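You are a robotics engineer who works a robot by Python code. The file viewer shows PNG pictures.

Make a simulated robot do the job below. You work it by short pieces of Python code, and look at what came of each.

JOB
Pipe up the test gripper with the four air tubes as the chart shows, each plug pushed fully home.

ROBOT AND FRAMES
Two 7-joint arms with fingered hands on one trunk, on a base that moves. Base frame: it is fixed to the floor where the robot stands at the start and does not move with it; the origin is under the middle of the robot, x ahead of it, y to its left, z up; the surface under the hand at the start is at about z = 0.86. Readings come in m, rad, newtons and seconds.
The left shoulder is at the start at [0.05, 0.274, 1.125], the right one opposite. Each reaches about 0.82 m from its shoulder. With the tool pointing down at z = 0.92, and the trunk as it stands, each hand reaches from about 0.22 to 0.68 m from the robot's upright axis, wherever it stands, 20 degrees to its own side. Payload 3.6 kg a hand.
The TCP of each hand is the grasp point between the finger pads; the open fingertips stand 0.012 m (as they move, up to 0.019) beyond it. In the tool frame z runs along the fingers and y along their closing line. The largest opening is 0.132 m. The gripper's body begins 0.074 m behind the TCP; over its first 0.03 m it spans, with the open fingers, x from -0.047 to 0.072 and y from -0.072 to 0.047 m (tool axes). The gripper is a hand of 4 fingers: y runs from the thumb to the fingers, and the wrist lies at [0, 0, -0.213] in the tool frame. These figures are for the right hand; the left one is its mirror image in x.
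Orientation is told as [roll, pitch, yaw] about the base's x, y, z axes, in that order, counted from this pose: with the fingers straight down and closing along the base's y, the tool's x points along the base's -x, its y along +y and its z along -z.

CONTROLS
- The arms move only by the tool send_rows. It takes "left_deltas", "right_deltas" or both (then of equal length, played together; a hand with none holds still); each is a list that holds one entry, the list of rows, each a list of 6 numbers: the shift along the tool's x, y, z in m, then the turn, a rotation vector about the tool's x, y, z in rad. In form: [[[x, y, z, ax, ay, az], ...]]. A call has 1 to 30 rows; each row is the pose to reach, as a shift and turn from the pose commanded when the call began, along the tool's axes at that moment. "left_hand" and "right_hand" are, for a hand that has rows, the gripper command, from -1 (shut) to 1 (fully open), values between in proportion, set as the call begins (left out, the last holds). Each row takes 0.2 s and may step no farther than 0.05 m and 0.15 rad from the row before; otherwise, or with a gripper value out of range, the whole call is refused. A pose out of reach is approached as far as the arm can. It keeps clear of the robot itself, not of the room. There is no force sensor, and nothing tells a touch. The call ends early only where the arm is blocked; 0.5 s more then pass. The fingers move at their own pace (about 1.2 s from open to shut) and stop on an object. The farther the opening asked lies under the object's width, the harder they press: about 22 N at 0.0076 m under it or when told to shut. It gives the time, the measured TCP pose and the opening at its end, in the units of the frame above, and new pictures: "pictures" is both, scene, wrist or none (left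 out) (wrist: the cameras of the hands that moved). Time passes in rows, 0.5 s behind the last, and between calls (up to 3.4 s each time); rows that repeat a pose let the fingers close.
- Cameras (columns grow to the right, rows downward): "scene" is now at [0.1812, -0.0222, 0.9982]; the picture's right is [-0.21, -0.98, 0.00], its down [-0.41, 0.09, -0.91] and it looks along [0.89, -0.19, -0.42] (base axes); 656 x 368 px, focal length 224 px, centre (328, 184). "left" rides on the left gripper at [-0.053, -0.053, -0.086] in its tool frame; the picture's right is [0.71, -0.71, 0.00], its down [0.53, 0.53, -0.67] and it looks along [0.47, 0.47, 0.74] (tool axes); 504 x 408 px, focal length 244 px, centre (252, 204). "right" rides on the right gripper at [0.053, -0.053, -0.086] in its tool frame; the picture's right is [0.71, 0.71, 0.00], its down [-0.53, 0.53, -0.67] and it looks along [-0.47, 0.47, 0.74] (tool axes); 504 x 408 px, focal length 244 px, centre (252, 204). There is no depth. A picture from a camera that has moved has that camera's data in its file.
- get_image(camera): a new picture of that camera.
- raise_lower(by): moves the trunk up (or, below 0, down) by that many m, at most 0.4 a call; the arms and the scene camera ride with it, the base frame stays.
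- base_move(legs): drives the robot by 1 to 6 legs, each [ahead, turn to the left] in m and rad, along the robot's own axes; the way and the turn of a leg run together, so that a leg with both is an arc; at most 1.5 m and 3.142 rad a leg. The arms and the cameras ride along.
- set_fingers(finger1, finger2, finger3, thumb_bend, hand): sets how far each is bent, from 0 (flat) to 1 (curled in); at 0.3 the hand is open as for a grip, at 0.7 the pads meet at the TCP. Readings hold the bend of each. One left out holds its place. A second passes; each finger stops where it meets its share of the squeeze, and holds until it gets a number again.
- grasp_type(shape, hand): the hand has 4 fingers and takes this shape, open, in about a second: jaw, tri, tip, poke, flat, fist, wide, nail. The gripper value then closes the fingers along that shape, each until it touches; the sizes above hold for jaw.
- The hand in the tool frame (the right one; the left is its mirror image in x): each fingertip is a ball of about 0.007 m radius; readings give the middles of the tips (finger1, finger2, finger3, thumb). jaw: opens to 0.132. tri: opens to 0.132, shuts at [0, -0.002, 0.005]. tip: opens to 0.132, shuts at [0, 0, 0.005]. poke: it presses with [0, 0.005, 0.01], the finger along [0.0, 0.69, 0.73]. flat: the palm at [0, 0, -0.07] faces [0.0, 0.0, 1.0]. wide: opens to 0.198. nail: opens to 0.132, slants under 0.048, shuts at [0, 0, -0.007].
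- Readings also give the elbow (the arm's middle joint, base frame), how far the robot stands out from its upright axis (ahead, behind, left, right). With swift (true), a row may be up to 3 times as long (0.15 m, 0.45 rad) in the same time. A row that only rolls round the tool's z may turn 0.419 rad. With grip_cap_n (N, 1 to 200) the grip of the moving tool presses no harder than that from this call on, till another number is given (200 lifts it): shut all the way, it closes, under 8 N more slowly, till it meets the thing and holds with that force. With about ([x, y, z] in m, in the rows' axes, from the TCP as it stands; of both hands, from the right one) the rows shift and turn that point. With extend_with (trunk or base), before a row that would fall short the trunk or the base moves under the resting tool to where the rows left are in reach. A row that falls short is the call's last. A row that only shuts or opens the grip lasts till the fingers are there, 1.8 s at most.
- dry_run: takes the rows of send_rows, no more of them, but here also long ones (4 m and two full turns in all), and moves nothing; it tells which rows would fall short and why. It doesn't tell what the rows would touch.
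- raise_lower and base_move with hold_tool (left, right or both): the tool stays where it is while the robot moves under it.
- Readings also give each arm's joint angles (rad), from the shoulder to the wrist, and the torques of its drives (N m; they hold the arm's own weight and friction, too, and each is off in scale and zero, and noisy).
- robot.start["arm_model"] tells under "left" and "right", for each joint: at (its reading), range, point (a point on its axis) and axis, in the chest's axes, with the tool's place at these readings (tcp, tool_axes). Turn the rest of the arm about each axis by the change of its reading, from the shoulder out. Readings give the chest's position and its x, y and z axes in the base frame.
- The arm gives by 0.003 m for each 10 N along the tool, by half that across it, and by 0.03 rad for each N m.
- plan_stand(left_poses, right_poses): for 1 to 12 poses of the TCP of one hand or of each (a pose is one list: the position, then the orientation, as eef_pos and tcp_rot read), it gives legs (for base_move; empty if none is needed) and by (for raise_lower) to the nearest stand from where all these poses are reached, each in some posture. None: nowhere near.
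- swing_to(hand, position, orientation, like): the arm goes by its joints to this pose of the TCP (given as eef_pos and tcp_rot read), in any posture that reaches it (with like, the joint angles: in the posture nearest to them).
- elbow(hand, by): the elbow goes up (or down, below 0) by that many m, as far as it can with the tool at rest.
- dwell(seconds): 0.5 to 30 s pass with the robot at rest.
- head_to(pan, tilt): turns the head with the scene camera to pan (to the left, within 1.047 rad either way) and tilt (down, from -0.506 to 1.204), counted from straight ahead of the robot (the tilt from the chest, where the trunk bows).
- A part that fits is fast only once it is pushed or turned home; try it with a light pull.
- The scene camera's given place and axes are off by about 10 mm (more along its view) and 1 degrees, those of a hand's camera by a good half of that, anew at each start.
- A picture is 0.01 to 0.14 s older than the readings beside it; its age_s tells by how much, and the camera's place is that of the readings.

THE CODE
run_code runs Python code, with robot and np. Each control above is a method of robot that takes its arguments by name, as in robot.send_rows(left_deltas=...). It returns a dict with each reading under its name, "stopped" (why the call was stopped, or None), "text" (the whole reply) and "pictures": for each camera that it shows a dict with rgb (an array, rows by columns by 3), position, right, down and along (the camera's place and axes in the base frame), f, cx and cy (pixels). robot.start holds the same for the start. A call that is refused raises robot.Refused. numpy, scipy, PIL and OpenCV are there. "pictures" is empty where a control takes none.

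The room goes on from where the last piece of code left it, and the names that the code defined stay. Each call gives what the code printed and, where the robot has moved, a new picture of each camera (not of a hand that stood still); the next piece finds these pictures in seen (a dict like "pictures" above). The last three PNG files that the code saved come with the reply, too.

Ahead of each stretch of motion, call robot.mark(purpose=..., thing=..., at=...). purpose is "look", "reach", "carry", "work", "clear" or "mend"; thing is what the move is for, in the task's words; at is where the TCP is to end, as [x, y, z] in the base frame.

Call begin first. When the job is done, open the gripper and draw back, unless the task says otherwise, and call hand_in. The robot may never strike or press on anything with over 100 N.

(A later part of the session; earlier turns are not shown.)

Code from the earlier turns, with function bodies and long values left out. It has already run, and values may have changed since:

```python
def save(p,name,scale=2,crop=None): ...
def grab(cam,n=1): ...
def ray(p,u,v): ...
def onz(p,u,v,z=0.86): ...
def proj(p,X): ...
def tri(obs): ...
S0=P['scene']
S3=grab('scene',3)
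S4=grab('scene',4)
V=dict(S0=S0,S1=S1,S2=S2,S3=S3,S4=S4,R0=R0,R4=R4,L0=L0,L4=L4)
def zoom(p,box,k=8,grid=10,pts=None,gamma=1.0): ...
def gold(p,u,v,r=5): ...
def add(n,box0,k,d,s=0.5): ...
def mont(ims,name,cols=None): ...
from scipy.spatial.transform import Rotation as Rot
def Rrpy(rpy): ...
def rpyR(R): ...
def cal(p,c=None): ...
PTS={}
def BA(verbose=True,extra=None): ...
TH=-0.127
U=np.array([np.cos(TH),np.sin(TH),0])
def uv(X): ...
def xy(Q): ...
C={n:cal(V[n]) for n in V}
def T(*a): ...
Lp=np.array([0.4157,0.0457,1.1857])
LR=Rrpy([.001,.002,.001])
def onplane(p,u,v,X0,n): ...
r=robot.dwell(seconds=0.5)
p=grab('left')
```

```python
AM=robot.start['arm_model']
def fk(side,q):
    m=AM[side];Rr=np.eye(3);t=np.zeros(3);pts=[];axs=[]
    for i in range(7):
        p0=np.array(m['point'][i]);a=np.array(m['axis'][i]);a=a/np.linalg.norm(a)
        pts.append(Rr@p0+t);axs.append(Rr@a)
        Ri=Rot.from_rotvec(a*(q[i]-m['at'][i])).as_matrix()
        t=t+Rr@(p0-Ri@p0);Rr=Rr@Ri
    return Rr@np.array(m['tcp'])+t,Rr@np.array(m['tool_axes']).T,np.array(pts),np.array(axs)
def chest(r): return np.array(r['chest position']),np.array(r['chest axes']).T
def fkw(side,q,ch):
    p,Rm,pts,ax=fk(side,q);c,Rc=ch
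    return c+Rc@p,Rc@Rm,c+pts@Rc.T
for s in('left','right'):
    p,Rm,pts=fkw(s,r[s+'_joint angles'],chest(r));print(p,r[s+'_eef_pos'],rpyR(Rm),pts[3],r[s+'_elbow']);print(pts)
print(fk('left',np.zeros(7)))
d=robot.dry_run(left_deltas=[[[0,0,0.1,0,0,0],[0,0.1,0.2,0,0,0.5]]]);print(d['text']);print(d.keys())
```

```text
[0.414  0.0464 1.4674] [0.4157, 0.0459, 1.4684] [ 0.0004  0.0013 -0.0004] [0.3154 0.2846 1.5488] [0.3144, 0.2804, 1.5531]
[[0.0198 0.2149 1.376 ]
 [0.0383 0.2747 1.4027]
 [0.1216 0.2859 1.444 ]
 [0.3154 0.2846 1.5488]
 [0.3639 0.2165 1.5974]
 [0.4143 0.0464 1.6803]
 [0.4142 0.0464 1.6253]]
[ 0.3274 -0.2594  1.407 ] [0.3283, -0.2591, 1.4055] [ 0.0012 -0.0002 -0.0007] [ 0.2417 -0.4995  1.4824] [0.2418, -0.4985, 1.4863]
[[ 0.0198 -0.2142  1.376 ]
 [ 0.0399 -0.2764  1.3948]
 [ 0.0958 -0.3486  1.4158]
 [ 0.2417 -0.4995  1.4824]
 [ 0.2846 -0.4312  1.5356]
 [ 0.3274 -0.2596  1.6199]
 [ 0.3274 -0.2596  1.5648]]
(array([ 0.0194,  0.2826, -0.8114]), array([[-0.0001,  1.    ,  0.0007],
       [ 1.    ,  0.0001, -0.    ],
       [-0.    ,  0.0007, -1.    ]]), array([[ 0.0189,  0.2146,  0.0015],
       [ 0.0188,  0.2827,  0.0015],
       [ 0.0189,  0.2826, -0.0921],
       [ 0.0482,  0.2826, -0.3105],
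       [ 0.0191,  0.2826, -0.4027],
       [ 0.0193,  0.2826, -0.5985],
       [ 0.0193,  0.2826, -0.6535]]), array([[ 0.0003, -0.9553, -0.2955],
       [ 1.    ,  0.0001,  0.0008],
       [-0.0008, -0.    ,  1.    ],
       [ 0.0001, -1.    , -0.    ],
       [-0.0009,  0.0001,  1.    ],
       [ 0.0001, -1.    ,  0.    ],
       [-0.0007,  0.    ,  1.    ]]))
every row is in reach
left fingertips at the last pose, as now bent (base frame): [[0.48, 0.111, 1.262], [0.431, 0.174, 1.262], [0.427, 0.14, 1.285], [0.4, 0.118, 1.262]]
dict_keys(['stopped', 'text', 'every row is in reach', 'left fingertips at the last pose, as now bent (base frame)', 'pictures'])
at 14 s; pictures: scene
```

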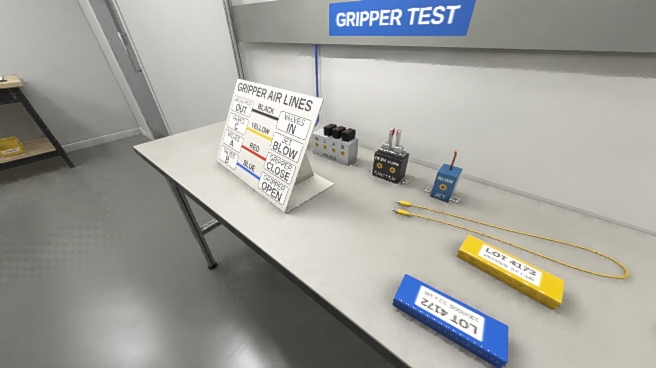

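```python
LIM={s:np.array(AM[s]['range']) for s in AM}
def jac(side,q):
    p,Rm,pts,ax=fk(side,q)
    return p,Rm,np.vstack([np.cross(ax,p-pts).T,ax.T]),pts
def ik(side,pw,Rw,ch,q0,it=60):
    c,Rc=ch;pt=Rc.T@(pw-c);Rt=Rc.T@Rw;q=np.array(q0,float)
    for i in range(it):
        p,Rm,J,_=jac(side,q);e=np.r_[pt-p,Rot.from_matrix(Rt@Rm.T).as_rotvec()]
        if np.abs(e).max()<2e-4: return q,True
        dq=J.T@np.linalg.solve(J@J.T+1e-4*np.eye(6),e);dq*=min(1,0.4/np.abs(dq).max())
        q=np.clip(q+dq,LIM[side][:,0],LIM[side][:,1])
    return q,False
def Rz(a): return Rot.from_rotvec([0,0,a]).as_matrix()
def stand(u,v,h,z=1.3744): return xy([u,v,z]),Rz(h)
# tool orientation for the left hand: plug nose along tool +x; az from the wall normal, pitch = wrist leaning back
def Rplug(az,pitch=0.,roll=0.):
    return Rz(TH+az)@Rot.from_rotvec([roll,0,0]).as_matrix()@Rot.from_rotvec([0,-pitch,0]).as_matrix()@np.diag([1.,-1,-1])
# obstacle point cloud: chart panel, gusset, base; rail, wall
def quad(a,b,c,d,n=30,m=30):
    s,t=np.meshgrid(np.linspace(0,1,n),np.linspace(0,1,m));s=s.reshape(-1,1);t=t.reshape(-1,1)
    return (a*(1-s)+b*s)*(1-t)+(d*(1-s)+c*s)*t
chFL=PTS['chFR']+(PTS['chTL']-PTS['chTR']);chBL=PTS['chBR']+(PTS['chTL']-PTS['chTR'])
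mid=lambda a,b:(a+b)/2
CH=np.vstack([quad(PTS['chFR'],chFL,PTS['chTL'],PTS['chTR'],60,40),quad(mid(PTS['chFR'],chFL),mid(PTS['chBR'],chBL),mid(PTS['chTR'],PTS['chTL']),mid(PTS['chTR'],PTS['chTL']),15,25)])
from scipy.spatial import cKDTree
CHT=cKDTree(CH)
def spheres(side,q,ch):
    p,Rm,pts=fkw(side,q,ch);out=[]
    def cap(a,b,r0,r1,n=8):
        for t in np.linspace(0,1,n): out.append(np.r_[a*(1-t)+b*t,r0*(1-t)+r1*t])
    cap(pts[1],pts[3],.065,.06);cap(pts[3],pts[4],.06,.05,4);cap(pts[4],pts[5],.05,.042,12)
    cap(pts[5],p-Rm[:,2]*.14,.042,.036,5);cap(p-Rm[:,2]*.12,p-Rm[:,2]*.1,.047,.047,2)
    out.append(np.r_[p+Rm@np.array([-.055 if side=='left' else .055,-.055,-.095]),.022])
    return np.array(out)
def clear(side,q,ch):
    S=spheres(side,q,ch);d=CHT.query(S[:,:3])[0]-S[:,3]
    w=0.895-S[:,:3]@U-S[:,3]
    return d.min(),int(d.argmin()),w.min()
def family(side,pw,Rw,ch,n=40,seed=0):
    rs=np.random.RandomState(seed);sol=[]
    for i in range(n):
        q,ok=ik(side,pw,Rw,ch,rs.uniform(LIM[side][:,0],LIM[side][:,1])*0.7+0.3*LIM[side].mean(1))
        if ok: sol.append(q)
    return sol
HB=TH-np.pi/2
for vb in (0.55,0.75,0.95):
  for nm,vv in (('OUT',0.732),('C',0.557),('OPEN',0.335)):
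    ch=stand(0.08,vb,HB);sol=family('left',xy([0.70,vv,0.904]),Rplug(0,0.1),ch,30)
    sol=[q for q in sol if q[5]<0]
    sol.sort(key=lambda q:fkw('left',q,ch)[2][3][2])
    print(vb,nm,len(sol))
    for q in sol[::max(1,len(sol)//4)]: print('   ',np.round(q,2),np.round(uv(fkw('left',q,ch)[2][3]),3),np.round(clear('left',q,ch),3))
```

```text
0.55 OUT 13
    [ 0.13  0.38  2.46  1.62 -0.3  -1.68 -2.47] [0.494 0.51  1.092] [-0.046 13.     0.158]
    [-0.64  0.05  1.39  1.63  0.62 -1.52 -1.54] [0.389 0.724 1.126] [-0.038 19.     0.158]
    [-0.89  0.15  1.06  1.63  0.83 -1.32 -1.31] [0.401 0.781 1.179] [-0.041 19.     0.158]
    [ 2.97  2.3   1.12  1.45 -1.36 -0.62  2.96] [0.656 0.567 1.352] [ 0.031 23.     0.158]
    [-1.15  1.47 -0.67  1.61 -1.5  -0.21  2.69] [0.65  0.667 1.396] [ 0.03  22.     0.158]
0.55 C 17
    [-0.13  0.01  1.51  1.84  0.12 -1.74 -1.51] [0.394 0.571 1.066] [-0.041 17.     0.158]
    [ 0.32  0.1   2.02  1.83 -0.29 -1.7  -2.02] [0.417 0.44  1.08 ] [-0.044 16.     0.158]
    [-0.57  0.17  0.99  1.83  0.51 -1.58 -1.02] [0.425 0.697 1.114] [-0.041 17.     0.158]
    [-1.11  1.42 -0.16  1.8   0.97 -0.41  0.24] [0.652 0.661 1.385] [ 0.004 31.     0.158]
    [-0.57  1.73 -0.99  1.83  0.13 -0.19  1.36] [0.673 0.566 1.405] [ 0.004 31.     0.15 ]
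0.55 OPEN 16
    [ 0.05  0.18  0.99  1.63 -0.   -1.73 -0.98] [0.442 0.497 1.075] [-0.042 14.     0.158]
    [-0.05  0.27  0.84  1.63  0.15 -1.72 -0.83] [0.466 0.528 1.08 ] [-0.044 13.     0.158]
    [ 0.51  0.04  1.59  1.64 -0.5  -1.6  -1.5 ] [0.392 0.37  1.106] [ 0.038 16.     0.158]
    [ 2.95  2.42  2.57  1.48  1.19 -0.81  0.09] [0.65  0.537 1.321] [ 0.068 19.     0.158]
0.75 OUT 17
    [-0.06  0.01  1.51  1.84  0.05 -1.75 -1.51] [0.394 0.748 1.065] [-0.04  18.     0.158]
    [ 0.34  0.08  1.97  1.84 -0.3  -1.69 -1.95] [0.409 0.632 1.081] [-0.043 17.     0.158]
    [-0.51  0.17  0.98  1.83  0.46 -1.61 -1.  ] [0.429 0.878 1.105] [-0.039 18.     0.158]
    [-1.02  1.47 -0.21  1.81  0.99 -0.44  0.28] [0.658 0.843 1.382] [ 0.03  22.     0.158]
    [ 0.03  1.76 -1.61  1.84 -0.04 -0.19  1.61] [0.675 0.73  1.405] [ 0.031 23.     0.149]
0.75 C 16
    [ 0.05  0.14  1.05  1.68 -0.02 -1.74 -1.05] [0.432 0.702 1.072] [-0.046 16.     0.158]
    [-0.1   0.25  0.86  1.67  0.17 -1.72 -0.85] [0.461 0.744 1.079] [-0.045 15.     0.158]
    [ 0.48  0.03  1.61  1.69 -0.47 -1.62 -1.54] [0.391 0.58  1.1  ] [-0.042 17.     0.158]
    [ 2.87  2.38  2.57  1.53  1.19 -0.75  0.12] [0.653 0.747 1.333] [ 0.004 31.     0.158]
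0.75 OPEN 13
    [ 0.48  0.45  0.69  0.91 -0.04 -1.5  -0.66] [0.5   0.561 1.147] [-0.047 14.     0.158]
    [ 0.54  0.38  0.87  0.91 -0.22 -1.49 -0.76] [0.483 0.546 1.149] [-0.044 15.     0.158]
    [ 0.39  0.63  0.26  0.9   0.38 -1.46 -0.44] [0.543 0.587 1.161] [-0.042 11.     0.158]
    [ 0.8   0.27  1.5   0.92 -0.78 -1.33 -1.04] [0.444 0.492 1.18 ] [-0.014 16.     0.158]
    [ 1.21  0.99 -2.57  0.91  2.77 -0.55 -0.46] [0.569 0.486 1.337] [ 0.062 18.     0.158]
0.95 OUT 16
    [ 0.06  0.19  0.98  1.63  0.   -1.73 -0.97] [0.444 0.896 1.075] [-0.044 17.     0.158]
    [-0.04  0.27  0.83  1.62  0.14 -1.72 -0.82] [0.466 0.925 1.08 ] [-0.042 16.     0.158]
    [ 0.52  0.04  1.59  1.64 -0.51 -1.59 -1.49] [0.392 0.769 1.106] [-0.04  18.     0.158]
    [ 2.96  2.42  2.57  1.47  1.19 -0.82  0.09] [0.649 0.936 1.319] [ 0.028 21.     0.158]
0.95 C 14
    [ 0.41  0.42  0.71  1.04 -0.03 -1.55 -0.68] [0.495 0.78  1.132] [-0.043 15.     0.158]
    [ 0.38  0.46  0.62  1.03  0.07 -1.55 -0.63] [0.506 0.788 1.134] [-0.046 15.     0.158]
    [ 0.31  0.6   0.33  1.03  0.36 -1.51 -0.45] [0.54  0.809 1.146] [-0.046 13.     0.158]
    [ 0.28  0.76  0.03  1.03  0.64 -1.43 -0.3 ] [0.573 0.821 1.17 ] [-0.031 11.     0.158]
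    [ 1.05  1.18 -2.08  1.04  2.1  -0.62 -0.12] [0.61  0.731 1.336] [ 0.004 31.     0.158]
0.95 OPEN 0
at 14 s; pictures: none, as the robot has not moved
```

```python
print('gusset base',T(('S1',250+903/8,50+985/8),('S4',785/2.5,436/2.5),('S0',77/2.5,420/2.5),('S3',695/2.5,888/2.5),('R4',200+888/8,190+487/8)))
gb=T(('S1',250+903/8,50+985/8),('S4',785/2.5,436/2.5),('S0',77/2.5,420/2.5),('S3',695/2.5,888/2.5),('R4',200+888/8,190+487/8))[0]
gn=PTS['chTL']-PTS['chTR'];gn[2]=0;gn/=np.linalg.norm(gn)
for n,a,b in (('S1',250+835/8,50+645/8),('S4',767/2.5,378/2.5),('S0',0,343/2.5),('S3',672/2.5,755/2.5)): print(n,uv(onplane(C[n],a,b,gb,gn)))
def RplugR(az,pitch=0.,roll=0.):  # right hand: nose along tool -x
    return Rz(TH+az)@Rot.from_rotvec([roll,0,0]).as_matrix()@Rot.from_rotvec([0,-pitch,0]).as_matrix()@np.diag([-1.,1,-1])
def trace(side,pw,Rw,ch,q0,step=0.08,n=70):
    q0,ok=ik(side,pw,Rw,ch,q0,200)
    if not ok: return []
    res=[q0]
    for sg in(1,-1):
        q=q0.copy();prev=None;L=[]
        for i in range(n):
            J=jac(side,q)[2];nv=np.linalg.svd(J)[2][-1]
            if prev is None: nv=nv*sg
            elif nv@prev<0: nv=-nv
            prev=nv;q2=q+step*nv
            if (q2<LIM[side][:,0]).any() or (q2>LIM[side][:,1]).any(): break
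            q,ok=ik(side,pw,Rw,ch,q2)
            if not ok: break
            L.append(q)
        res=res+L if sg==1 else L[::-1]+res
    return res
HA=TH+np.pi/2
for ub in (0.0,0.08):
  for dv in (-0.15,0.05,0.25):
    ch=stand(ub,0.597-dv,HA);tr=trace('right',xy([0.70,0.597,0.904]),RplugR(0,0.05),ch,[-0.3,1.3,-0.5,1.3,1,-0.6,0.3])
    print('ub',ub,'dv',dv,len(tr))
    for q in tr[::max(1,len(tr)//7)]: print('   ',np.round(q,2),np.round(uv(fkw('right',q,ch)[2][3]),3),np.round(clear('right',q,ch),3))
```

```text
gusset base (array([0.6795, 0.4248, 0.8625]), array([0.6202, 0.5074, 0.8625]), np.float64(0.7))
S1 [0.5849 0.5103 0.9802]
S4 [0.5967 0.5093 0.9579]
S0 [0.6032 0.5088 0.9213]
S3 [0.5837 0.5104 0.9779]
ub 0.0 dv -0.15 49
    [ 0.2   1.46 -2.52  1.3   1.5   0.74  0.31] [0.591 0.774 1.323] [ 0.038 30.     0.153]
    [-0.05  1.56 -2.1   1.31  1.3   0.59  0.35] [0.594 0.745 1.347] [ 0.038 30.     0.153]
    [-0.33  1.59 -1.68  1.32  1.11  0.49  0.43] [0.593 0.719 1.361] [ 0.038 30.     0.153]
    [-0.61  1.58 -1.28  1.32  0.88  0.4   0.56] [0.589 0.694 1.37 ] [ 0.038 30.     0.153]
    [-0.84  1.54 -0.94  1.31  0.57  0.33  0.77] [0.583 0.67  1.376] [ 0.038 30.     0.153]
    [-0.99  1.48 -0.68  1.3   0.2   0.3   1.05] [0.576 0.647 1.378] [ 0.038 30.     0.153]
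    [-1.09  1.41 -0.48  1.3  -0.2   0.3   1.36] [0.568 0.626 1.378] [ 0.038 30.     0.153]
ub 0.0 dv 0.05 96
    [ 0.16  1.71 -1.67  1.48  2.84 -0.19 -1.24] [0.595 0.579 1.39 ] [ 0.038 30.     0.153]
    [-0.31  1.68 -1.08  1.47  2.3  -0.26 -0.79] [0.595 0.547 1.386] [ 0.038 30.     0.153]
    [-0.75  1.52 -0.4   1.45  1.8  -0.46 -0.49] [0.588 0.492 1.366] [ 0.038 30.     0.153]
    [-0.82  1.08  0.21  1.44  1.29 -0.94 -0.51] [0.545 0.413 1.287] [ 0.029 18.     0.153]
    [-0.57  0.62  0.71  1.46  0.81 -1.42 -0.8 ] [0.469 0.417 1.17 ] [-0.039 15.     0.153]
    [-0.19  0.35  1.23  1.47  0.27 -1.69 -1.25] [0.413 0.514 1.096] [-0.042 16.     0.153]
    [ 0.25  0.32  1.78  1.48 -0.3  -1.69 -1.76] [0.404 0.642 1.097] [-0.042 17.     0.153]
    [ 0.66  0.55  2.32  1.46 -0.83 -1.4  -2.2 ] [0.447 0.745 1.172] [-0.039 17.     0.153]
ub 0.0 dv 0.25 100
    [ 1.02  1.38 -2.41  1.16  2.81 -0.41 -0.86] [0.565 0.512 1.364] [ 0.038 30.     0.153]
    [ 0.64  1.48 -1.73  1.17  2.15 -0.55 -0.46] [0.582 0.46  1.348] [ 0.038 30.     0.153]
    [ 0.14  1.42 -0.9   1.16  1.7  -0.8  -0.32] [0.586 0.408 1.31 ] [ 0.038 30.     0.153]
    [-0.13  1.11 -0.1   1.14  1.17 -1.17 -0.38] [0.561 0.365 1.232] [ 0.021 15.     0.153]
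    [-0.02  0.69  0.56  1.15  0.54 -1.52 -0.69] [0.494 0.386 1.145] [-0.044 13.     0.153]
    [ 0.3   0.41  1.19  1.17 -0.14 -1.62 -1.14] [0.428 0.473 1.118] [-0.044 16.     0.153]
    [ 0.71  0.39  1.85  1.17 -0.78 -1.41 -1.56] [0.406 0.574 1.169] [-0.039 18.     0.153]
    [ 1.06  0.65  2.51  1.15 -1.39 -0.98 -1.8 ] [0.444 0.623 1.269] [-0.003 18.     0.153]
ub 0.08 dv -0.15 0
ub 0.08 dv 0.05 126
    [ 0.74  0.34  2.35  1.79 -0.72 -1.47 -2.31] [0.463 0.773 1.157] [-0.042 16.     0.153]
    [ 0.11  0.04  1.6   1.8  -0.11 -1.79 -1.6 ] [0.404 0.601 1.067] [-0.042 16.     0.153]
    [-0.52  0.29  0.86  1.79  0.55 -1.62 -0.85] [0.462 0.418 1.116] [-0.044 14.     0.153]
    [-0.92  0.98  0.23  1.77  1.05 -0.99 -0.24] [0.601 0.377 1.282] [ 0.038 30.     0.153]
    [-0.73  1.64 -0.57  1.78  1.18 -0.32  0.28] [0.672 0.514 1.393] [ 0.038 30.     0.148]
    [ 0.04  1.76 -1.52  1.8   0.75 -0.13  0.84] [0.675 0.571 1.405] [ 0.038 30.     0.146]
    [ 0.54  1.73 -2.11  1.8  -0.07 -0.1   1.71] [0.673 0.599 1.406] [ 0.038 30.     0.147]
ub 0.08 dv 0.25 105
    [ 1.2   0.46  2.53  1.51 -1.23 -0.95 -1.97] [0.46  0.661 1.282] [ 0.001 18.     0.153]
    [ 0.76  0.12  1.84  1.53 -0.75 -1.47 -1.62] [0.402 0.59  1.152] [-0.04  18.     0.153]
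    [ 0.25  0.16  1.14  1.52 -0.18 -1.73 -1.1 ] [0.435 0.462 1.086] [-0.044 15.     0.153]
    [-0.12  0.53  0.52  1.5   0.47 -1.64 -0.52] [0.533 0.353 1.114] [-0.028 10.     0.153]
    [-0.25  1.08 -0.09  1.5   1.05 -1.22 -0.08] [0.637 0.335 1.228] [ 0.038 30.     0.153]
    [ 0.11  1.49 -0.93  1.52  1.43 -0.75  0.11] [0.671 0.401 1.329] [ 0.038 30.     0.149]
    [ 0.77  1.54 -1.85  1.53  1.68 -0.46  0.11] [0.663 0.463 1.372] [ 0.038 30.     0.153]
at 14 s; pictures: none, as the robot has not moved
```

```python
pl=dict(p);pl['cam']='left';pl=cal(pl)
Lp=np.array(r['left_eef_pos']);LR=Rrpy(r['left_tcp_rot'])
def intool(pc,Tp,TR):
    q=dict(pc);q['position']=(pc['position']-Tp)@TR
    for a in('right','down','along'): q[a]=pc[a]@TR
    return q
pt=intool(pl,Lp,LR);print(pt['position'])
print('tips',proj(pt,np.array(r['left_fingertips']))*2)
for nm,(a,b),ax in (('f2 dip',(362,478),0),('f2 pip',(316,585),0),('f3 dip',(537,433),1),('f3 pip',(608,538),1),('f1 dip',(203,167),1),('f1 pip',(188,292),1),('th dip',(615,293),0),('th pip',(728,310),0)):
    n=np.eye(3)[ax];print(nm,onplane(pt,a/2,b/2,-0.009*n,n))
mont([zoom(S0,(0,60,290,165),5.5),zoom(S3,(265,270,490,368),7),zoom(S4,(295,115,480,210),8)],'a.png',1)
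```

```text
Traceback (most recent call last):
  File "code21", line 2, in <module>
    pl=dict(p);pl['cam']='left';pl=cal(pl)
TypeError: cannot convert dictionary update sequence element #0 to a sequence
at 14 s; pictures: none, as the robot has not moved
```

```python
pl=grab('left');pl['cam']='left';pl=cal(pl)
Lp=np.array(r['left_eef_pos']);LR=Rrpy(r['left_tcp_rot'])
def intool(pc,Tp,TR):
    q=dict(pc);q['position']=(pc['position']-Tp)@TR
    for a in('right','down','along'): q[a]=pc[a]@TR
    return q
pt=intool(pl,Lp,LR);print(pt['position'])
print('tips',proj(pt,np.array(r['left_fingertips']))*2)
for nm,(a,b),ax in (('f2 dip',(362,478),0),('f2 pip',(316,585),0),('f3 dip',(537,433),1),('f3 pip',(608,538),1),('f1 dip',(203,167),1),('f1 pip',(188,292),1),('th dip',(615,293),0),('th pip',(728,310),0)):
    n=np.eye(3)[ax];print(nm,onplane(pt,a/2,b/2,-0.009*n,n))
mont([zoom(S0,(0,60,290,165),5.5),zoom(S3,(265,270,490,368),7),zoom(S4,(295,115,480,210),8)],'a.png',1)
```

```text
[-0.0541 -0.0555 -0.0929]
tips [[219.6102 155.5177]
 [419.8578 437.9078]
 [453.9534 406.6884]
 [600.563  295.9955]]
f2 dip [-0.009   0.0427 -0.0088]
f2 pip [-0.009   0.0509 -0.0362]
f3 dip [ 0.0026 -0.009  -0.0198]
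f3 pip [ 0.0235 -0.009  -0.0356]
f1 dip [-0.0698 -0.009  -0.0168]
f1 pip [-0.0602 -0.009  -0.0412]
th dip [-0.009  -0.0389 -0.013 ]
th pip [-0.009  -0.0528 -0.0354]
at 14 s; pictures: none, as the robot has not moved
```

View /workdir/runs/start0/a.png

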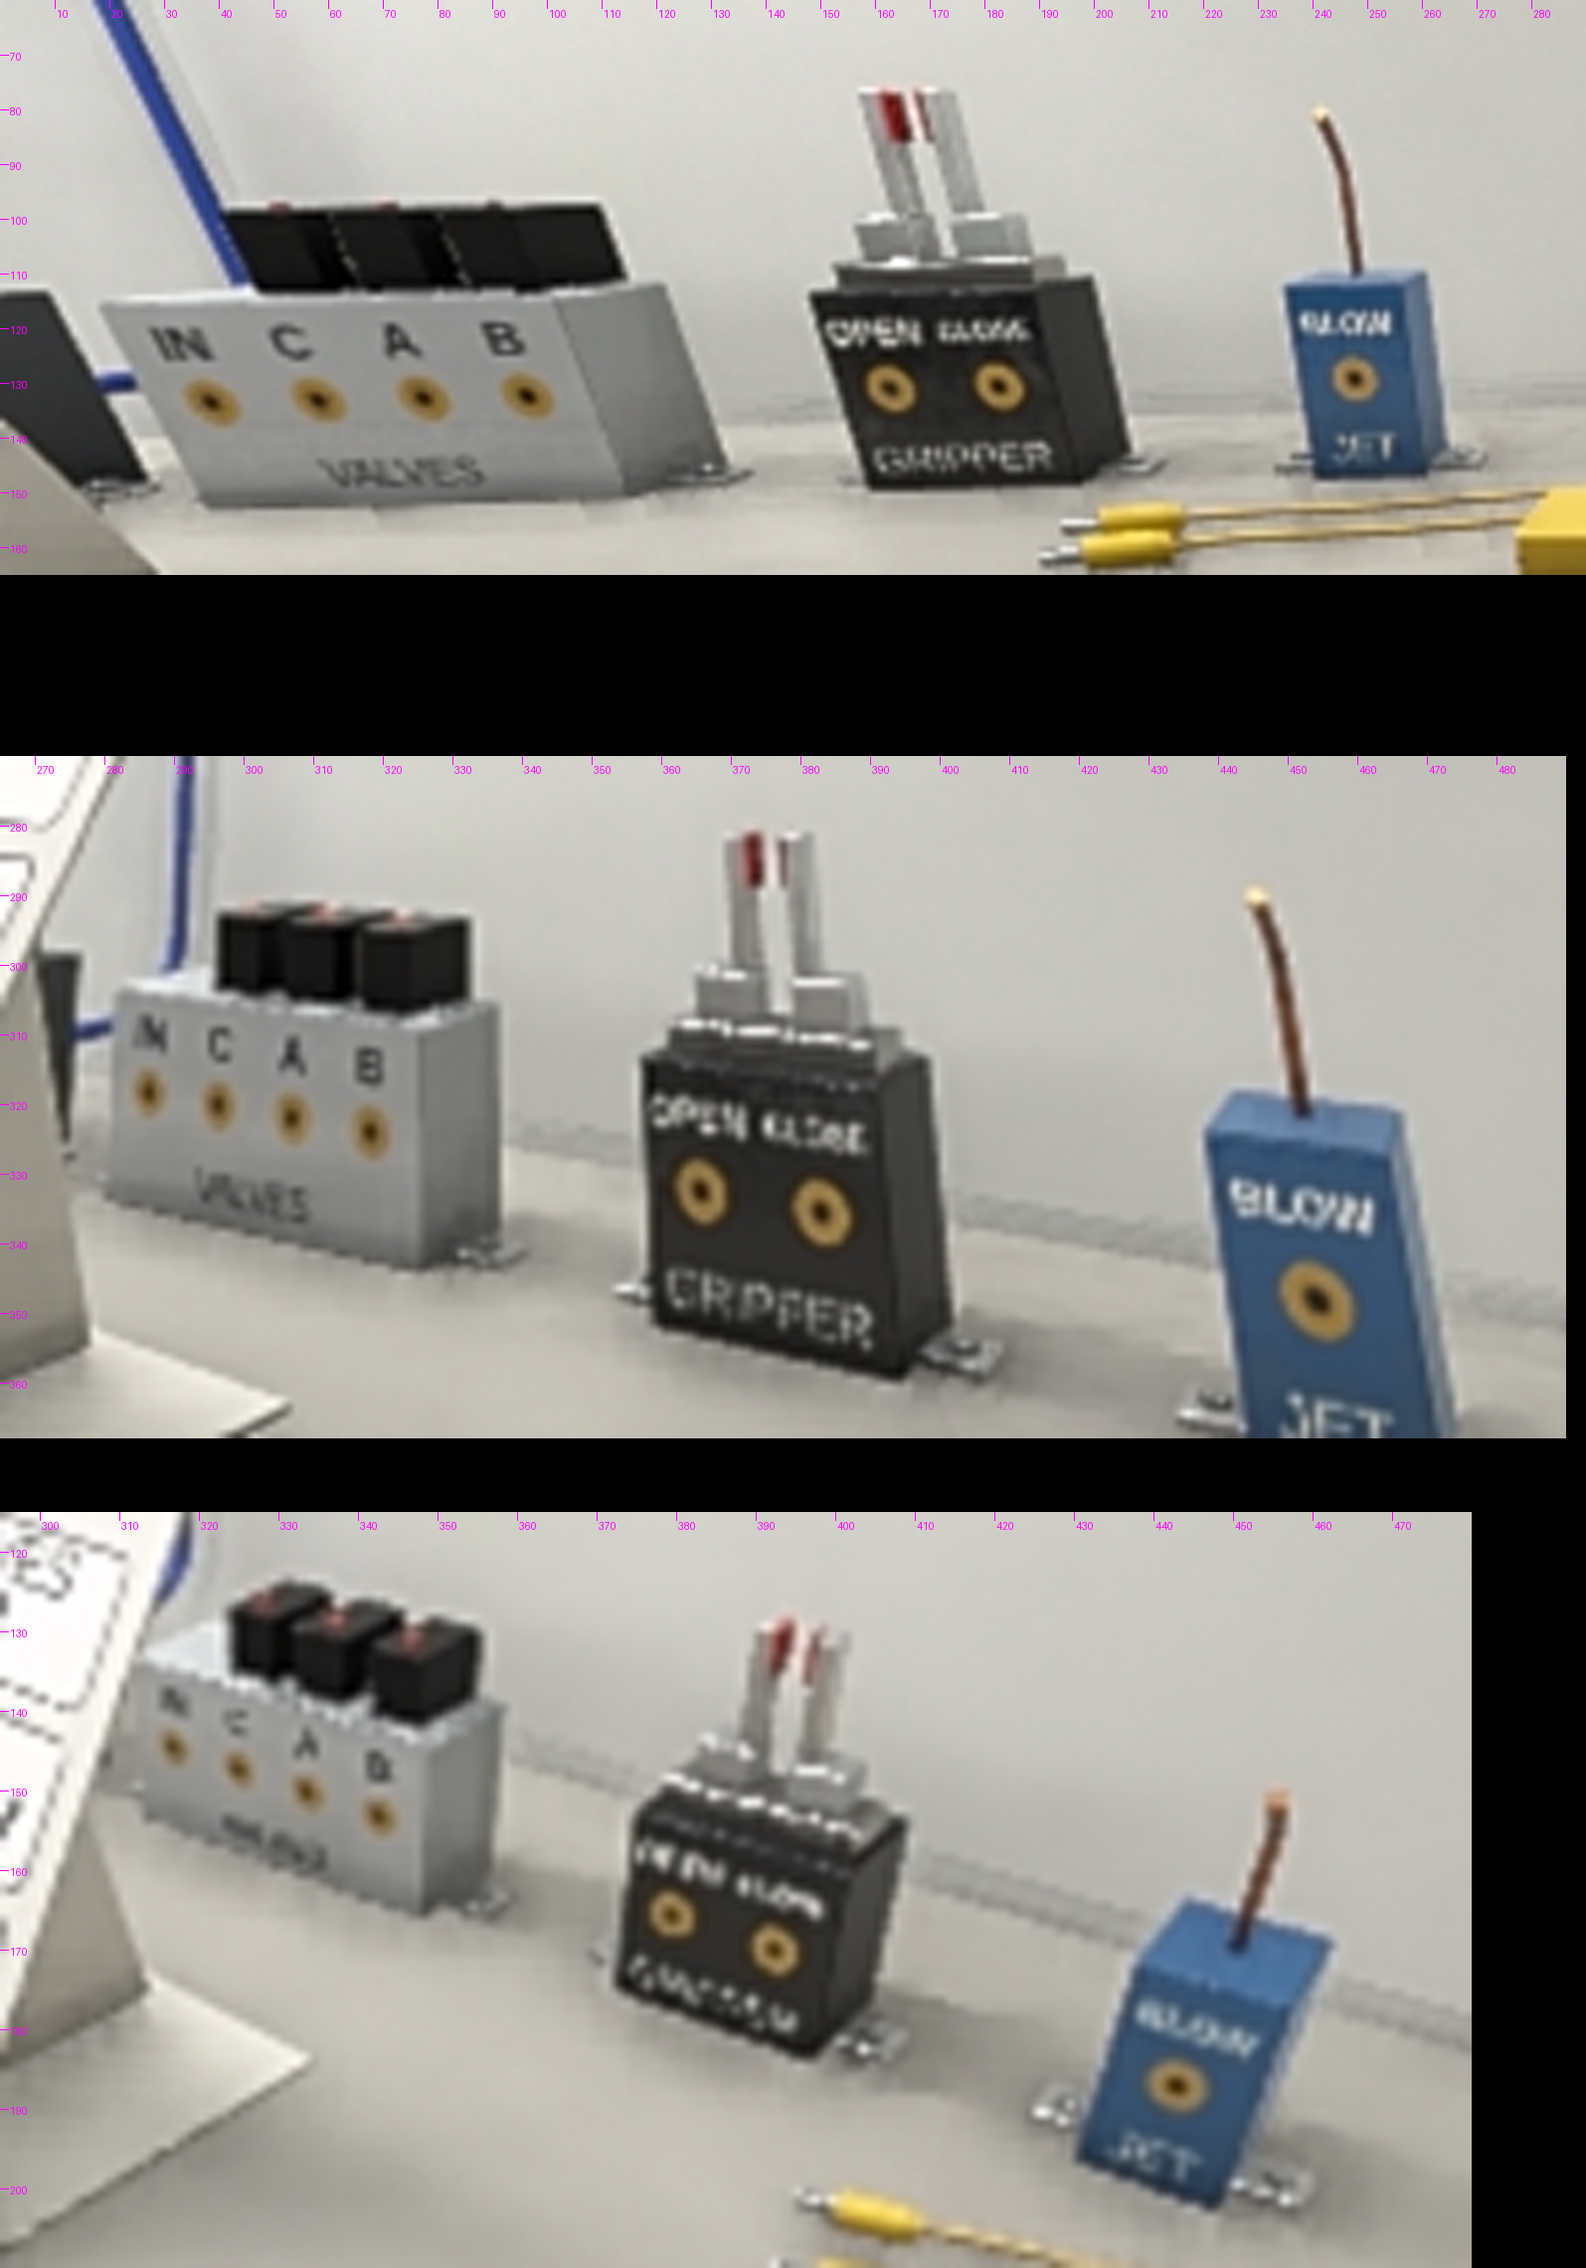

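```python
print('ledB',T(('S0',497/5.5,60+206/5.5),('S3',265+402/7,270+164/7),('S4',295+417/8,115+125/8),('R4',200+637/8,190+755/8)))
print('solB FR',T(('S0',520/5.5,60+210/5.5),('S3',265+405/7,270+172/7),('S4',295+430/8,115+145/8)))
print('solB BR',T(('S0',603/5.5,60+205/5.5),('S3',265+473/7,270+162/7),('S4',295+485/8,115+115/8)))
print('jaw L top front',T(('S0',865/5.5,60+92/5.5),('S3',265+730/7,270+82/7),('S4',295+762/8,115+118/8)))
print('jaw R top back',T(('S0',960/5.5,60+92/5.5),('S3',265+818/7,270+78/7),('S4',295+855/8,115+120/8)))
print('carrier R front',T(('S0',1008/5.5,60+222/5.5),('S3',265+853/7,270+228/7),('S4',295+847/8,115+268/8)))
robot.mark(purpose="reach",thing="yellow tube plug",at=xy([0.658,0.2,0.872]).tolist())
r=robot.set_fingers(finger1=0.0,finger2=0.6,finger3=1.0,thumb_bend=0.6,hand='right')
print(r['right_bend'],r['right_fingertips'])
r=robot.head_to(pan=-1.0,tilt=0.62)
S5=grab('scene',2);S5['cam']='scene';V['S5']=S5
```

```text
ledB (array([0.8184, 0.3784, 0.9776]), array([0.7639, 0.479 , 0.9776]), np.float64(0.5))
solB FR (array([0.8108, 0.3695, 0.9757]), array([0.7575, 0.4692, 0.9757]), np.float64(1.2))
solB BR (array([0.8526, 0.3622, 0.9758]), array([0.7999, 0.4672, 0.9758]), np.float64(0.2))
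jaw L top front (array([0.7982, 0.2277, 1.0173]), array([0.763 , 0.327 , 1.0173]), np.float64(0.2))
jaw R top back (array([0.8107, 0.1975, 1.0183]), array([0.7792, 0.2986, 1.0183]), np.float64(0.1))
carrier R front (array([0.795 , 0.1861, 0.9693]), array([0.765 , 0.2852, 0.9693]), np.float64(0.6))
[0.07, 0.59, 0.77, 0.6] [[0.0957, -0.0004, -0.0087], [0.0001, 0.0238, 0.0062], [0.0005, 0.0002, -0.0042], [-0.0001, -0.0233, 0.0049]]
at 18 s; pictures: scene, right
```

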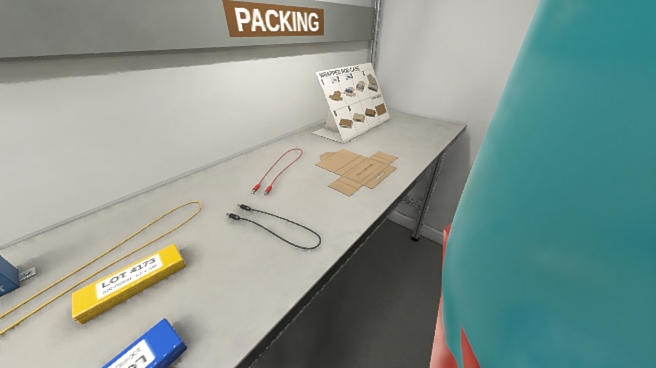

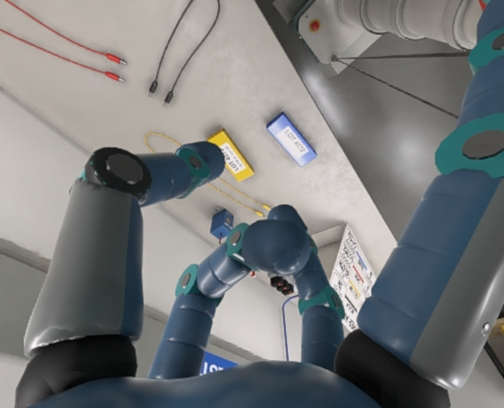

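```python
R5=grab('right',3);R5['cam']='right';V['R5']=R5
def base(r):
    x,y,h=r['robot x, y, heading'];q=uv([x,y,0]);return np.array([q[0],q[1],h-TH])
u0,v0,h0=base(r);du,dv=0.04-u0,0.08-v0
chord=np.arctan2(dv,du);turn=2*(np.pi/2-chord);first=np.pi/2-turn-h0;L=np.hypot(du,dv)*(turn/2)/np.sin(turn/2)
print(first,L,turn)
r=robot.base_move(legs=[[0,float(first)],[float(L),float(turn)]])
print(r['text']);print(base(r))
def snap(name,cam,n=3):
    p=grab(cam,n);p['cam']=cam;p['r']={k:v for k,v in r.items() if k not in('pictures','text')};V[name]=p;return p
snap('S6','scene');snap('R6','right')
```

```text
0.5314041622913721 0.09134555171473656 0.9103921645035244
clock: 22.7
left_eef_pos: [0.1247, 0.4838, 1.4679]
left_tcp_rot: [0.003, 0.002, 1.414]
left_finger_gap: 0.0645
left_shape: fingers
left_bend: [0.3, 0.55, 1.0, 0.55]
left_fingertips: [[-0.0729, 0.0, 0.0047], [-0.0006, 0.0314, 0.0043], [-0.0175, 0.0001, -0.0381], [-0.0003, -0.0323, 0.0053]]
left_joint angles: [1.977, 0.553, -1.009, 1.264, -1.201, 2.011, -0.284]
left_joint torques: [12.61, 7.33, 4.91, -0.87, 0.0, 0.02, -0.07]
left_elbow: [-0.1288, 0.4223, 1.5494]
right_eef_pos: [0.4134, 0.3496, 1.4086]
right_tcp_rot: [0.002, 0.001, 1.415]
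right_finger_gap: 0.0836
right_shape: fingers
right_bend: [0.07, 0.59, 1.0, 0.6]
right_fingertips: [[0.0957, -0.0004, -0.0087], [0.0001, 0.0238, 0.0062], [0.0176, 0.0002, -0.0391], [-0.0001, -0.0233, 0.0049]]
right_joint angles: [1.56, 1.229, -0.717, 2.035, 2.122, -2.018, -0.234]
right_joint torques: [10.6, 2.4, 4.97, -1.84, -0.01, 0.08, 0.02]
right_elbow: [0.6384, 0.2294, 1.4844]
trunk travel left (down, up): [-0.653, 0.023]
robot x, y, heading: [0.107, 0.0657, 1.418]
stands out: [0.494, 0.259, 0.355, 0.572]
chest position: [0.108, 0.0674, 1.3761]
chest axes: [[0.1542, 0.988, -0.0004], [-0.988, 0.1542, 0.0021], [0.0021, 0.0, 1.0]]
head pan, tilt: [-0.998, 0.618]
[0.0978 0.0787 1.545 ]
at 23 s; pictures: scene, right, left
```

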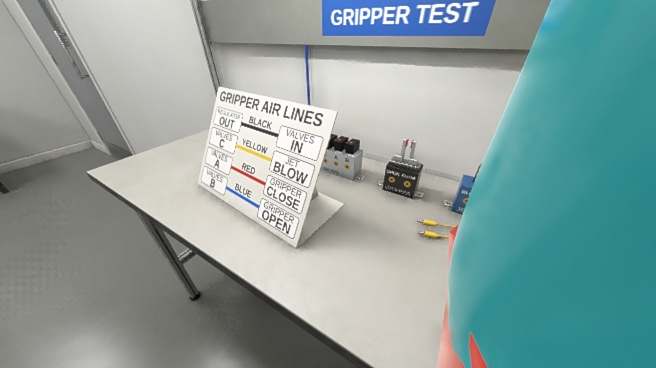

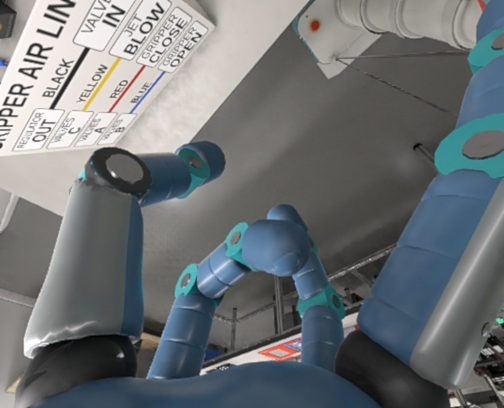

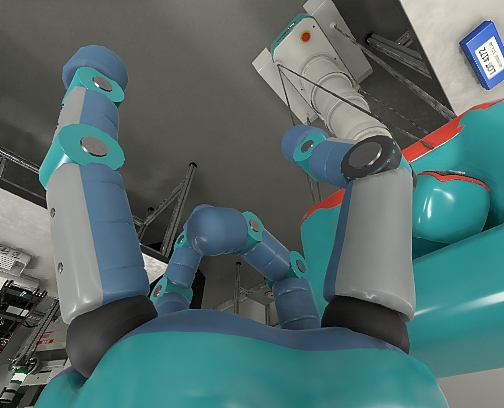

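```python
snap('L6','left')
C.update({n:cal(V[n]) for n in('S5','S6','R5','R6','L6')})
names=['BLOW','CLOSE','OPEN','B','A','Y1','Y2','chBR','chTR','chFR']
zoom(V['S6'],(280,90,490,260),7,pts=proj(C['S6'],[PTS[f] for f in names])).save('a.png')
zoom(V['L6'],(240,0,504,170),5,gamma=0.6).save('b.png')
pt=intool(C['R6'],np.array(r['right_eef_pos']),Rrpy(r['right_tcp_rot']));print(pt['position'])
for nm,(a,b),ax in (('f3 dip',(234,238),1),('f3 pip',(185,281),1),('th dip',(191,159),0),('th pip',(118,165),0)):
    n=np.eye(3)[ax];print(nm,onplane(pt,a,b,-0.009*n,n))
print('foot',T(('L6',370,38),('R6',417,147)))
zoom(V['R6'],(100,120,360,340),5,pts=proj(pt,np.array(r['right_fingertips'][1:]+[[-.035,0,.005],[-.021,0,.005],[.01,0,.005]]))).save('c.png')
```

```text
[ 0.0498 -0.05   -0.0825]
f3 dip [-0.0005 -0.009  -0.0268]
f3 pip [-0.0282 -0.009  -0.0317]
th dip [-0.009  -0.0298  0.011 ]
th pip [-0.009  -0.0508 -0.0175]
foot (array([0.2178, 0.3339, 1.199 ]), array([0.1738, 0.3588, 1.199 ]), np.float64(41.6))
at 23 s; pictures: a.png, b.png, c.png
```

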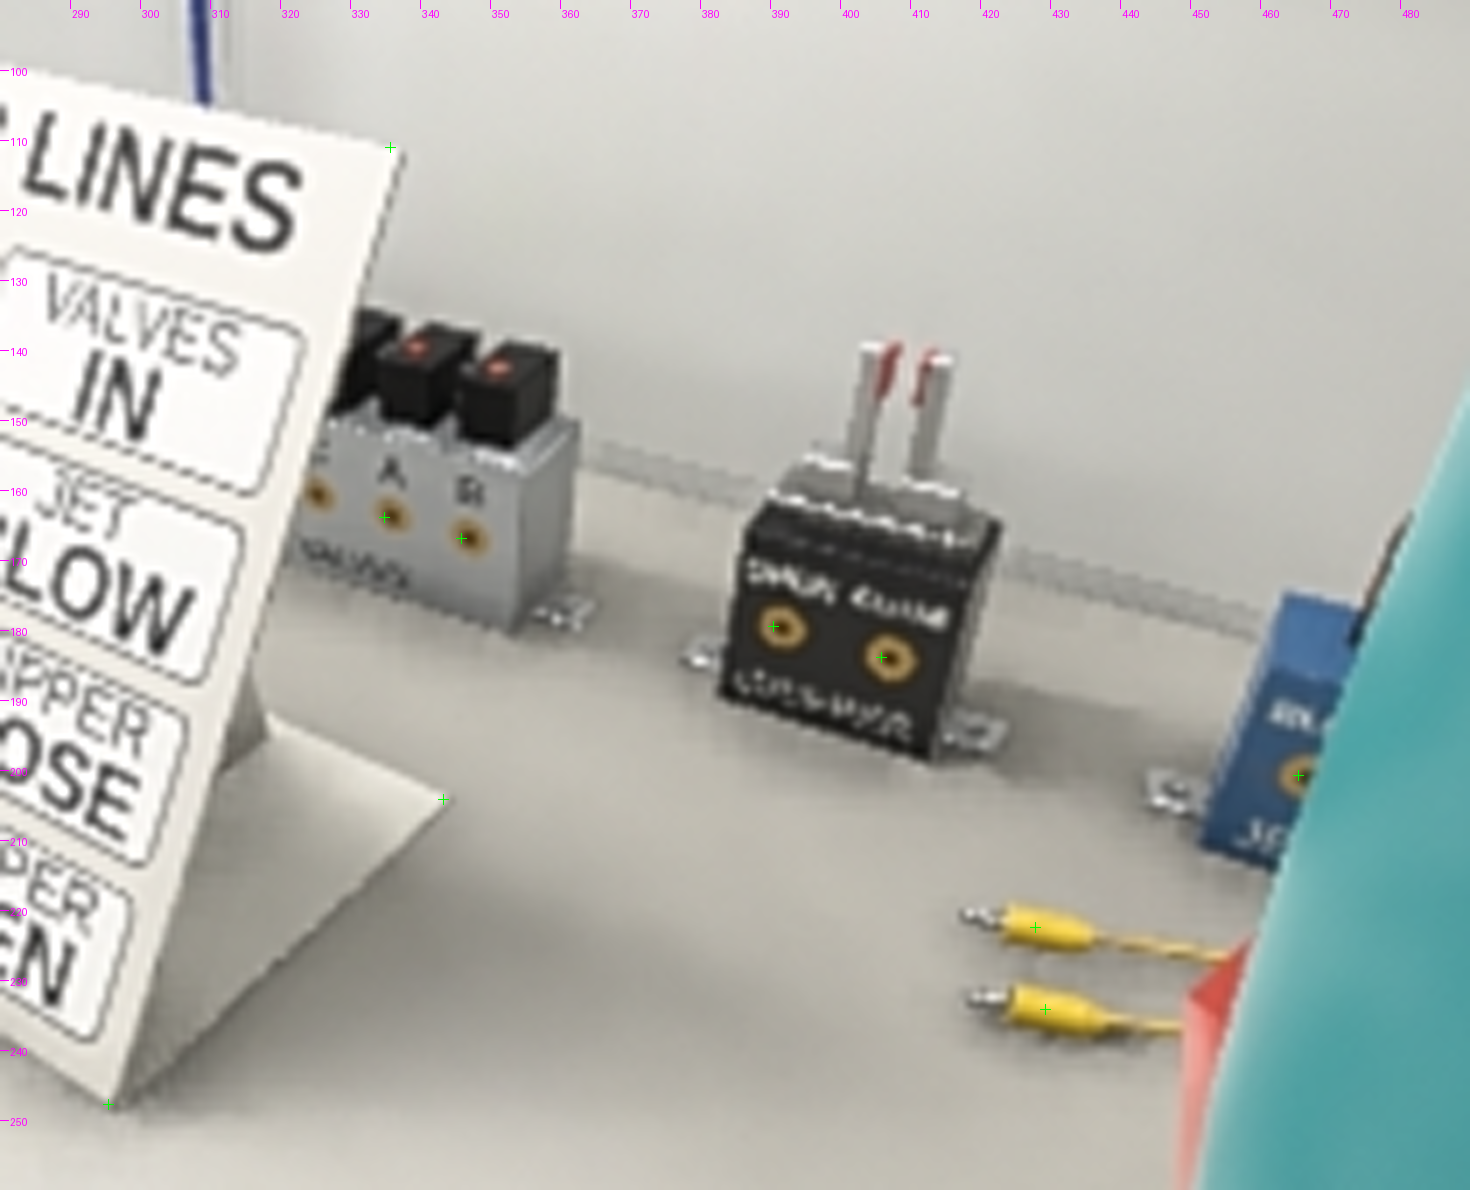

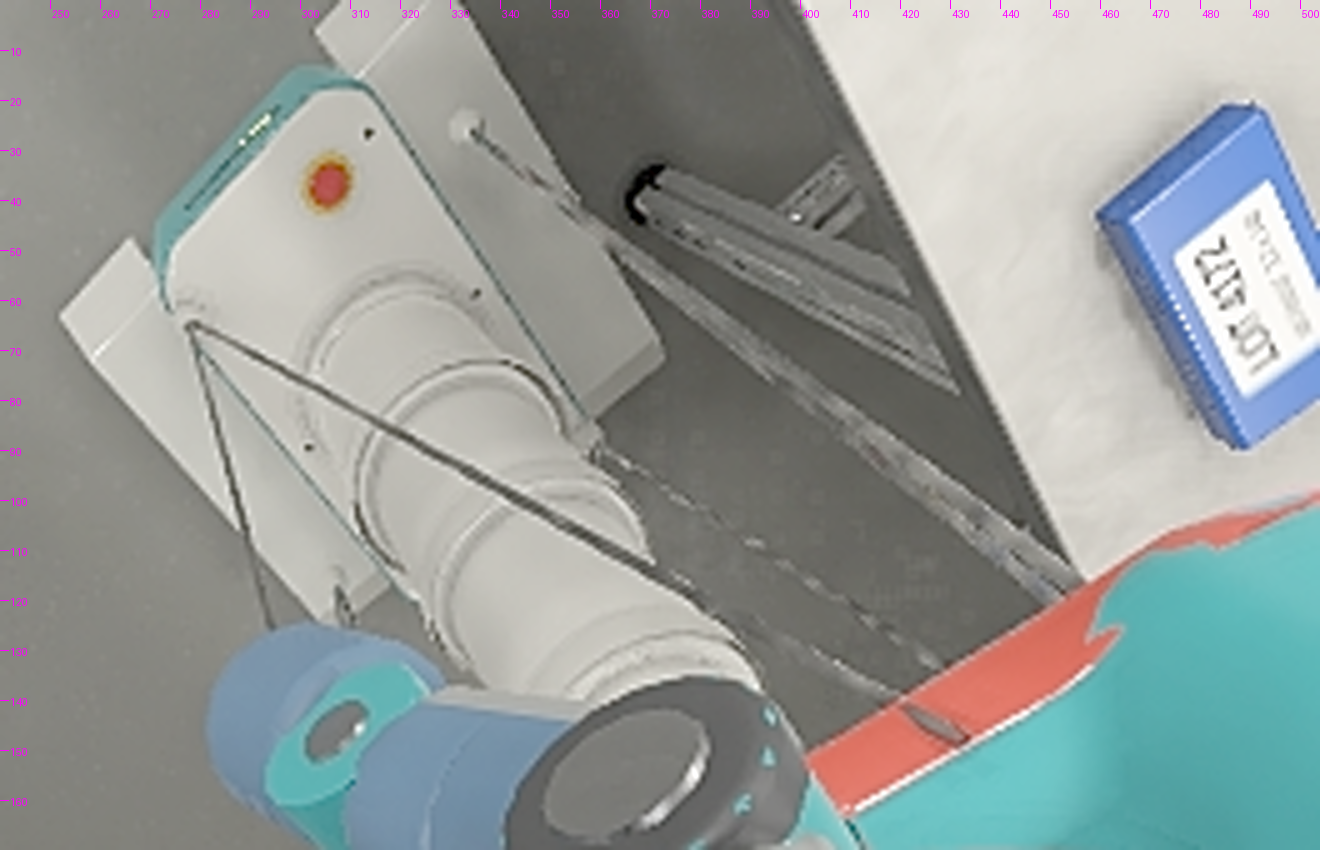

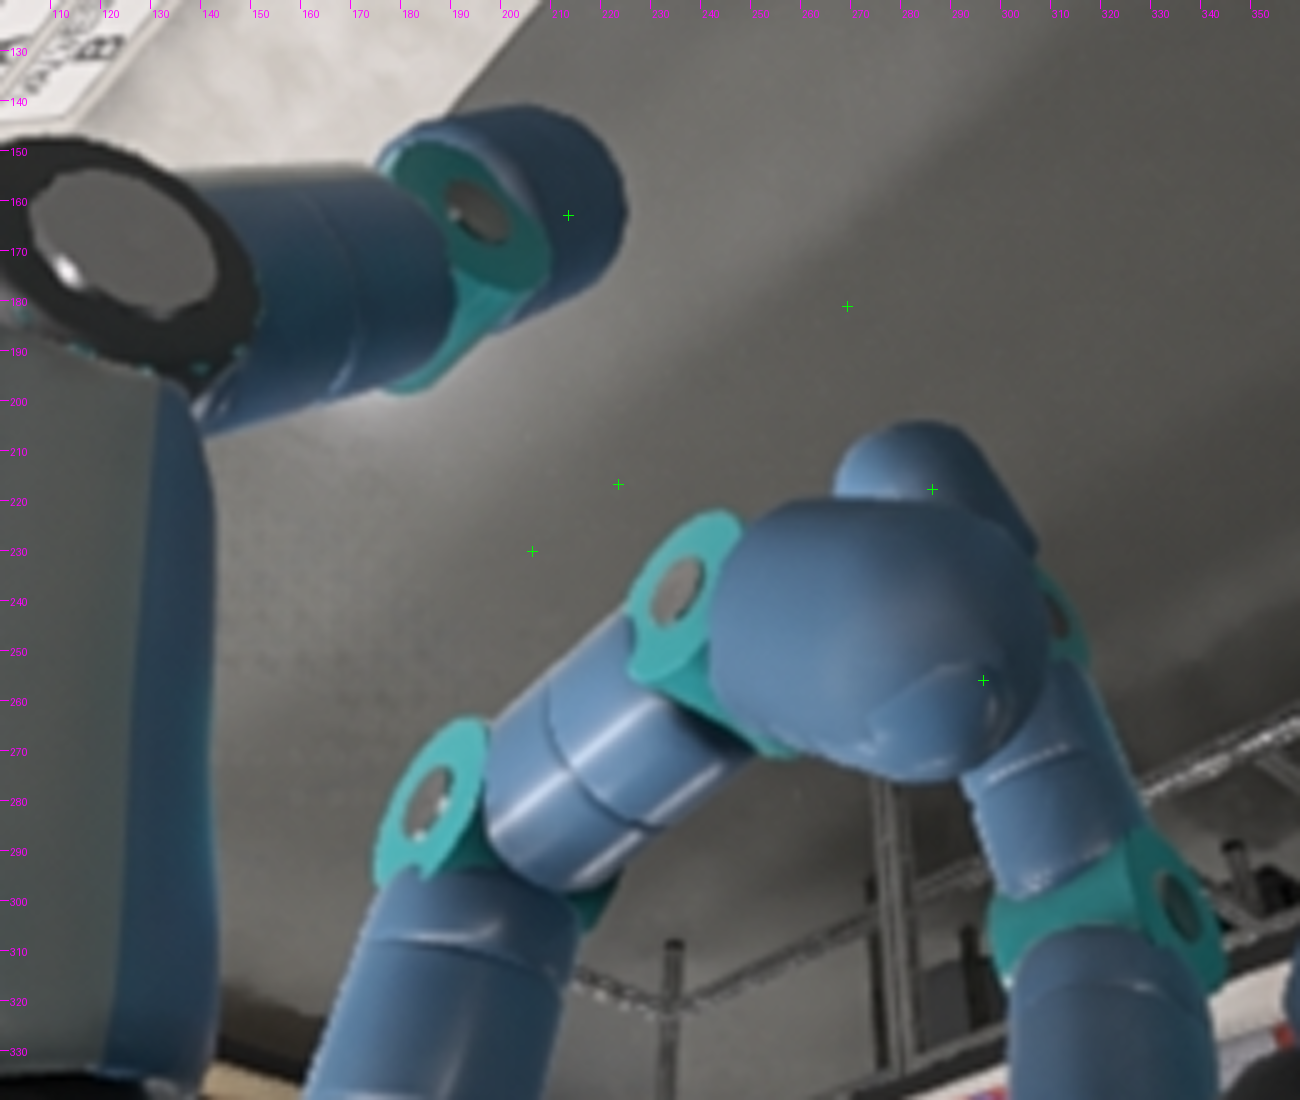

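```python
s2=np.sqrt(.5)
GA=np.array([[-s2,s2,0],[s2,s2,0],[0,0,-1.]]).T   # columns: nose, left, up in tool axes
assert abs(np.linalg.det(GA)-1)<1e-9
def RA(az,pitch=0.12,roll=0.):
    # az from wall normal; pitch>0 leans the wrist back; roll>0 leans the wrist to the right of the nose
    return Rz(TH+az)@Rot.from_rotvec([roll,0,0]).as_matrix()@Rot.from_rotvec([0,-pitch,0]).as_matrix()@GA.T
PINCH=GA@np.array([0.015,0,-0.005])
def tcp_for(Xw,Rm,pin=None): return np.asarray(Xw)-Rm@(PINCH if pin is None else pin)
def pose(r,s='right'): return np.array(r[s+'_eef_pos']),Rrpy(r[s+'_tcp_rot'])
CMD=list(pose(r))
from scipy.interpolate import PchipInterpolator
from scipy.spatial.transform import Slerp
def plan(wps,step=0.035,astep=0.13,nmin=2,start=None):
    p0,R0_=start or CMD
    Ps=np.array([p0]+[w[0] for w in wps]);Rs=Rot.from_matrix(np.array([R0_]+[w[1] for w in wps]))
    seg=[max(np.linalg.norm(Ps[i+1]-Ps[i])/step,(Rs[i].inv()*Rs[i+1]).magnitude()/astep,1e-3) for i in range(len(wps))]
    s=np.r_[0,np.cumsum(seg)];n=max(nmin,int(np.ceil(s[-1]*1.12)))
    f=PchipInterpolator(s,Ps) if len(wps)>1 else (lambda t:Ps[0]+(Ps[1]-Ps[0])*t/s[-1]);sl=Slerp(s,Rs)
    while True:
        w=np.ones(n)
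        if n>=5: w[0]=.6;w[-1]=.45
        t=np.minimum(np.cumsum(w)/w.sum()*s[-1],s[-1])
        out=[(np.array(f(a)),sl(a).as_matrix()) for a in t]
        prev=[(p0,R0_)]+out
        if all(np.linalg.norm(a[0]-b[0])<0.049 and Rot.from_matrix(a[1].T@b[1]).magnitude()<0.147 for a,b in zip(prev,out)): return out
        n+=1
def rows(poses,ref=None):
    p0,R0_=ref or CMD
    return [np.r_[R0_.T@(p-p0),Rot.from_matrix(R0_.T@Rm).as_rotvec()].tolist() for p,Rm in poses]
def status():
    p,Rm=pose(r);q=np.array(r['right_joint angles'])
    print('t',r['clock'],'stopped',r['stopped'],'tcp',uv(p),'err mm',np.round(uv(p-CMD[0])*1e3,1),'rot',np.round(uv(Rot.from_matrix(Rm@CMD[1].T).as_rotvec()),4))
    print('  q',q,'elbow',uv(r['right_elbow']),'chest z',r['chest position'][2],'chart/wall clr',np.round(clear('right',q,chest(r)),3))
    print('  tau',r['right_joint torques'],'bend',r['right_bend'])
def run(poses,**kw):
    global r,CMD
    for i in range(0,len(poses),30):
        part=poses[i:i+30]
        r=robot.send_rows(right_deltas=[rows(part)],**kw)
        CMD=[part[-1][0].copy(),part[-1][1].copy()]
        if r['stopped']: print('STOPPED',r['stopped'],r['text']);break
    status()
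def dry(poses):
    idx=np.unique(np.linspace(0,len(poses)-1,min(30,len(poses))).astype(int))
    print(robot.dry_run(right_deltas=[rows([poses[i] for i in idx])])['text'])
def fingers(**kw):
    global r
    r=robot.set_fingers(hand='right',**kw);print(r['stopped'],r['right_bend'],'tips(n,l,up) mm',np.round(np.array(r['right_fingertips'])@GA*1e3,1).tolist())
for nm,a,b in (('Y1',(1005,917),(1095,937)),('Y2',(1010,998),(1105,1022))):
    print(nm,[uv(onz(C['S6'],280+x/7,90+y/7,0.8675)) for x,y in(a,b)])
Rg=RA(np.pi/2)
pl_=plan([(tcp_for(xy([0.645,0.2,0.99]),Rg),Rg)])
print(len(pl_));dry(pl_)
```

```text
Y1 [array([0.6579, 0.2186, 0.8675]), array([0.6634, 0.1898, 0.8675])]
Y2 [array([0.6189, 0.2089, 0.8675]), array([0.6237, 0.1802, 0.8675])]
18
right hand would fall short: row 8, 9, 10, 11, 12, 13, 14, 15, 16 (row 8: joint 2, 4 at its end (1 is at the shoulder); short by 0.02 m and 0.035 rad; another posture of the arm reaches the last pose; with extend_with the robot looks for a place from which the rows are in reach)
right fingertips at the last pose, as now bent (base frame): [[0.587, 0.044, 0.994], [0.647, 0.123, 0.989], [0.648, 0.088, 1.03], [0.676, 0.086, 0.986]]
at 23 s; pictures: scene
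```

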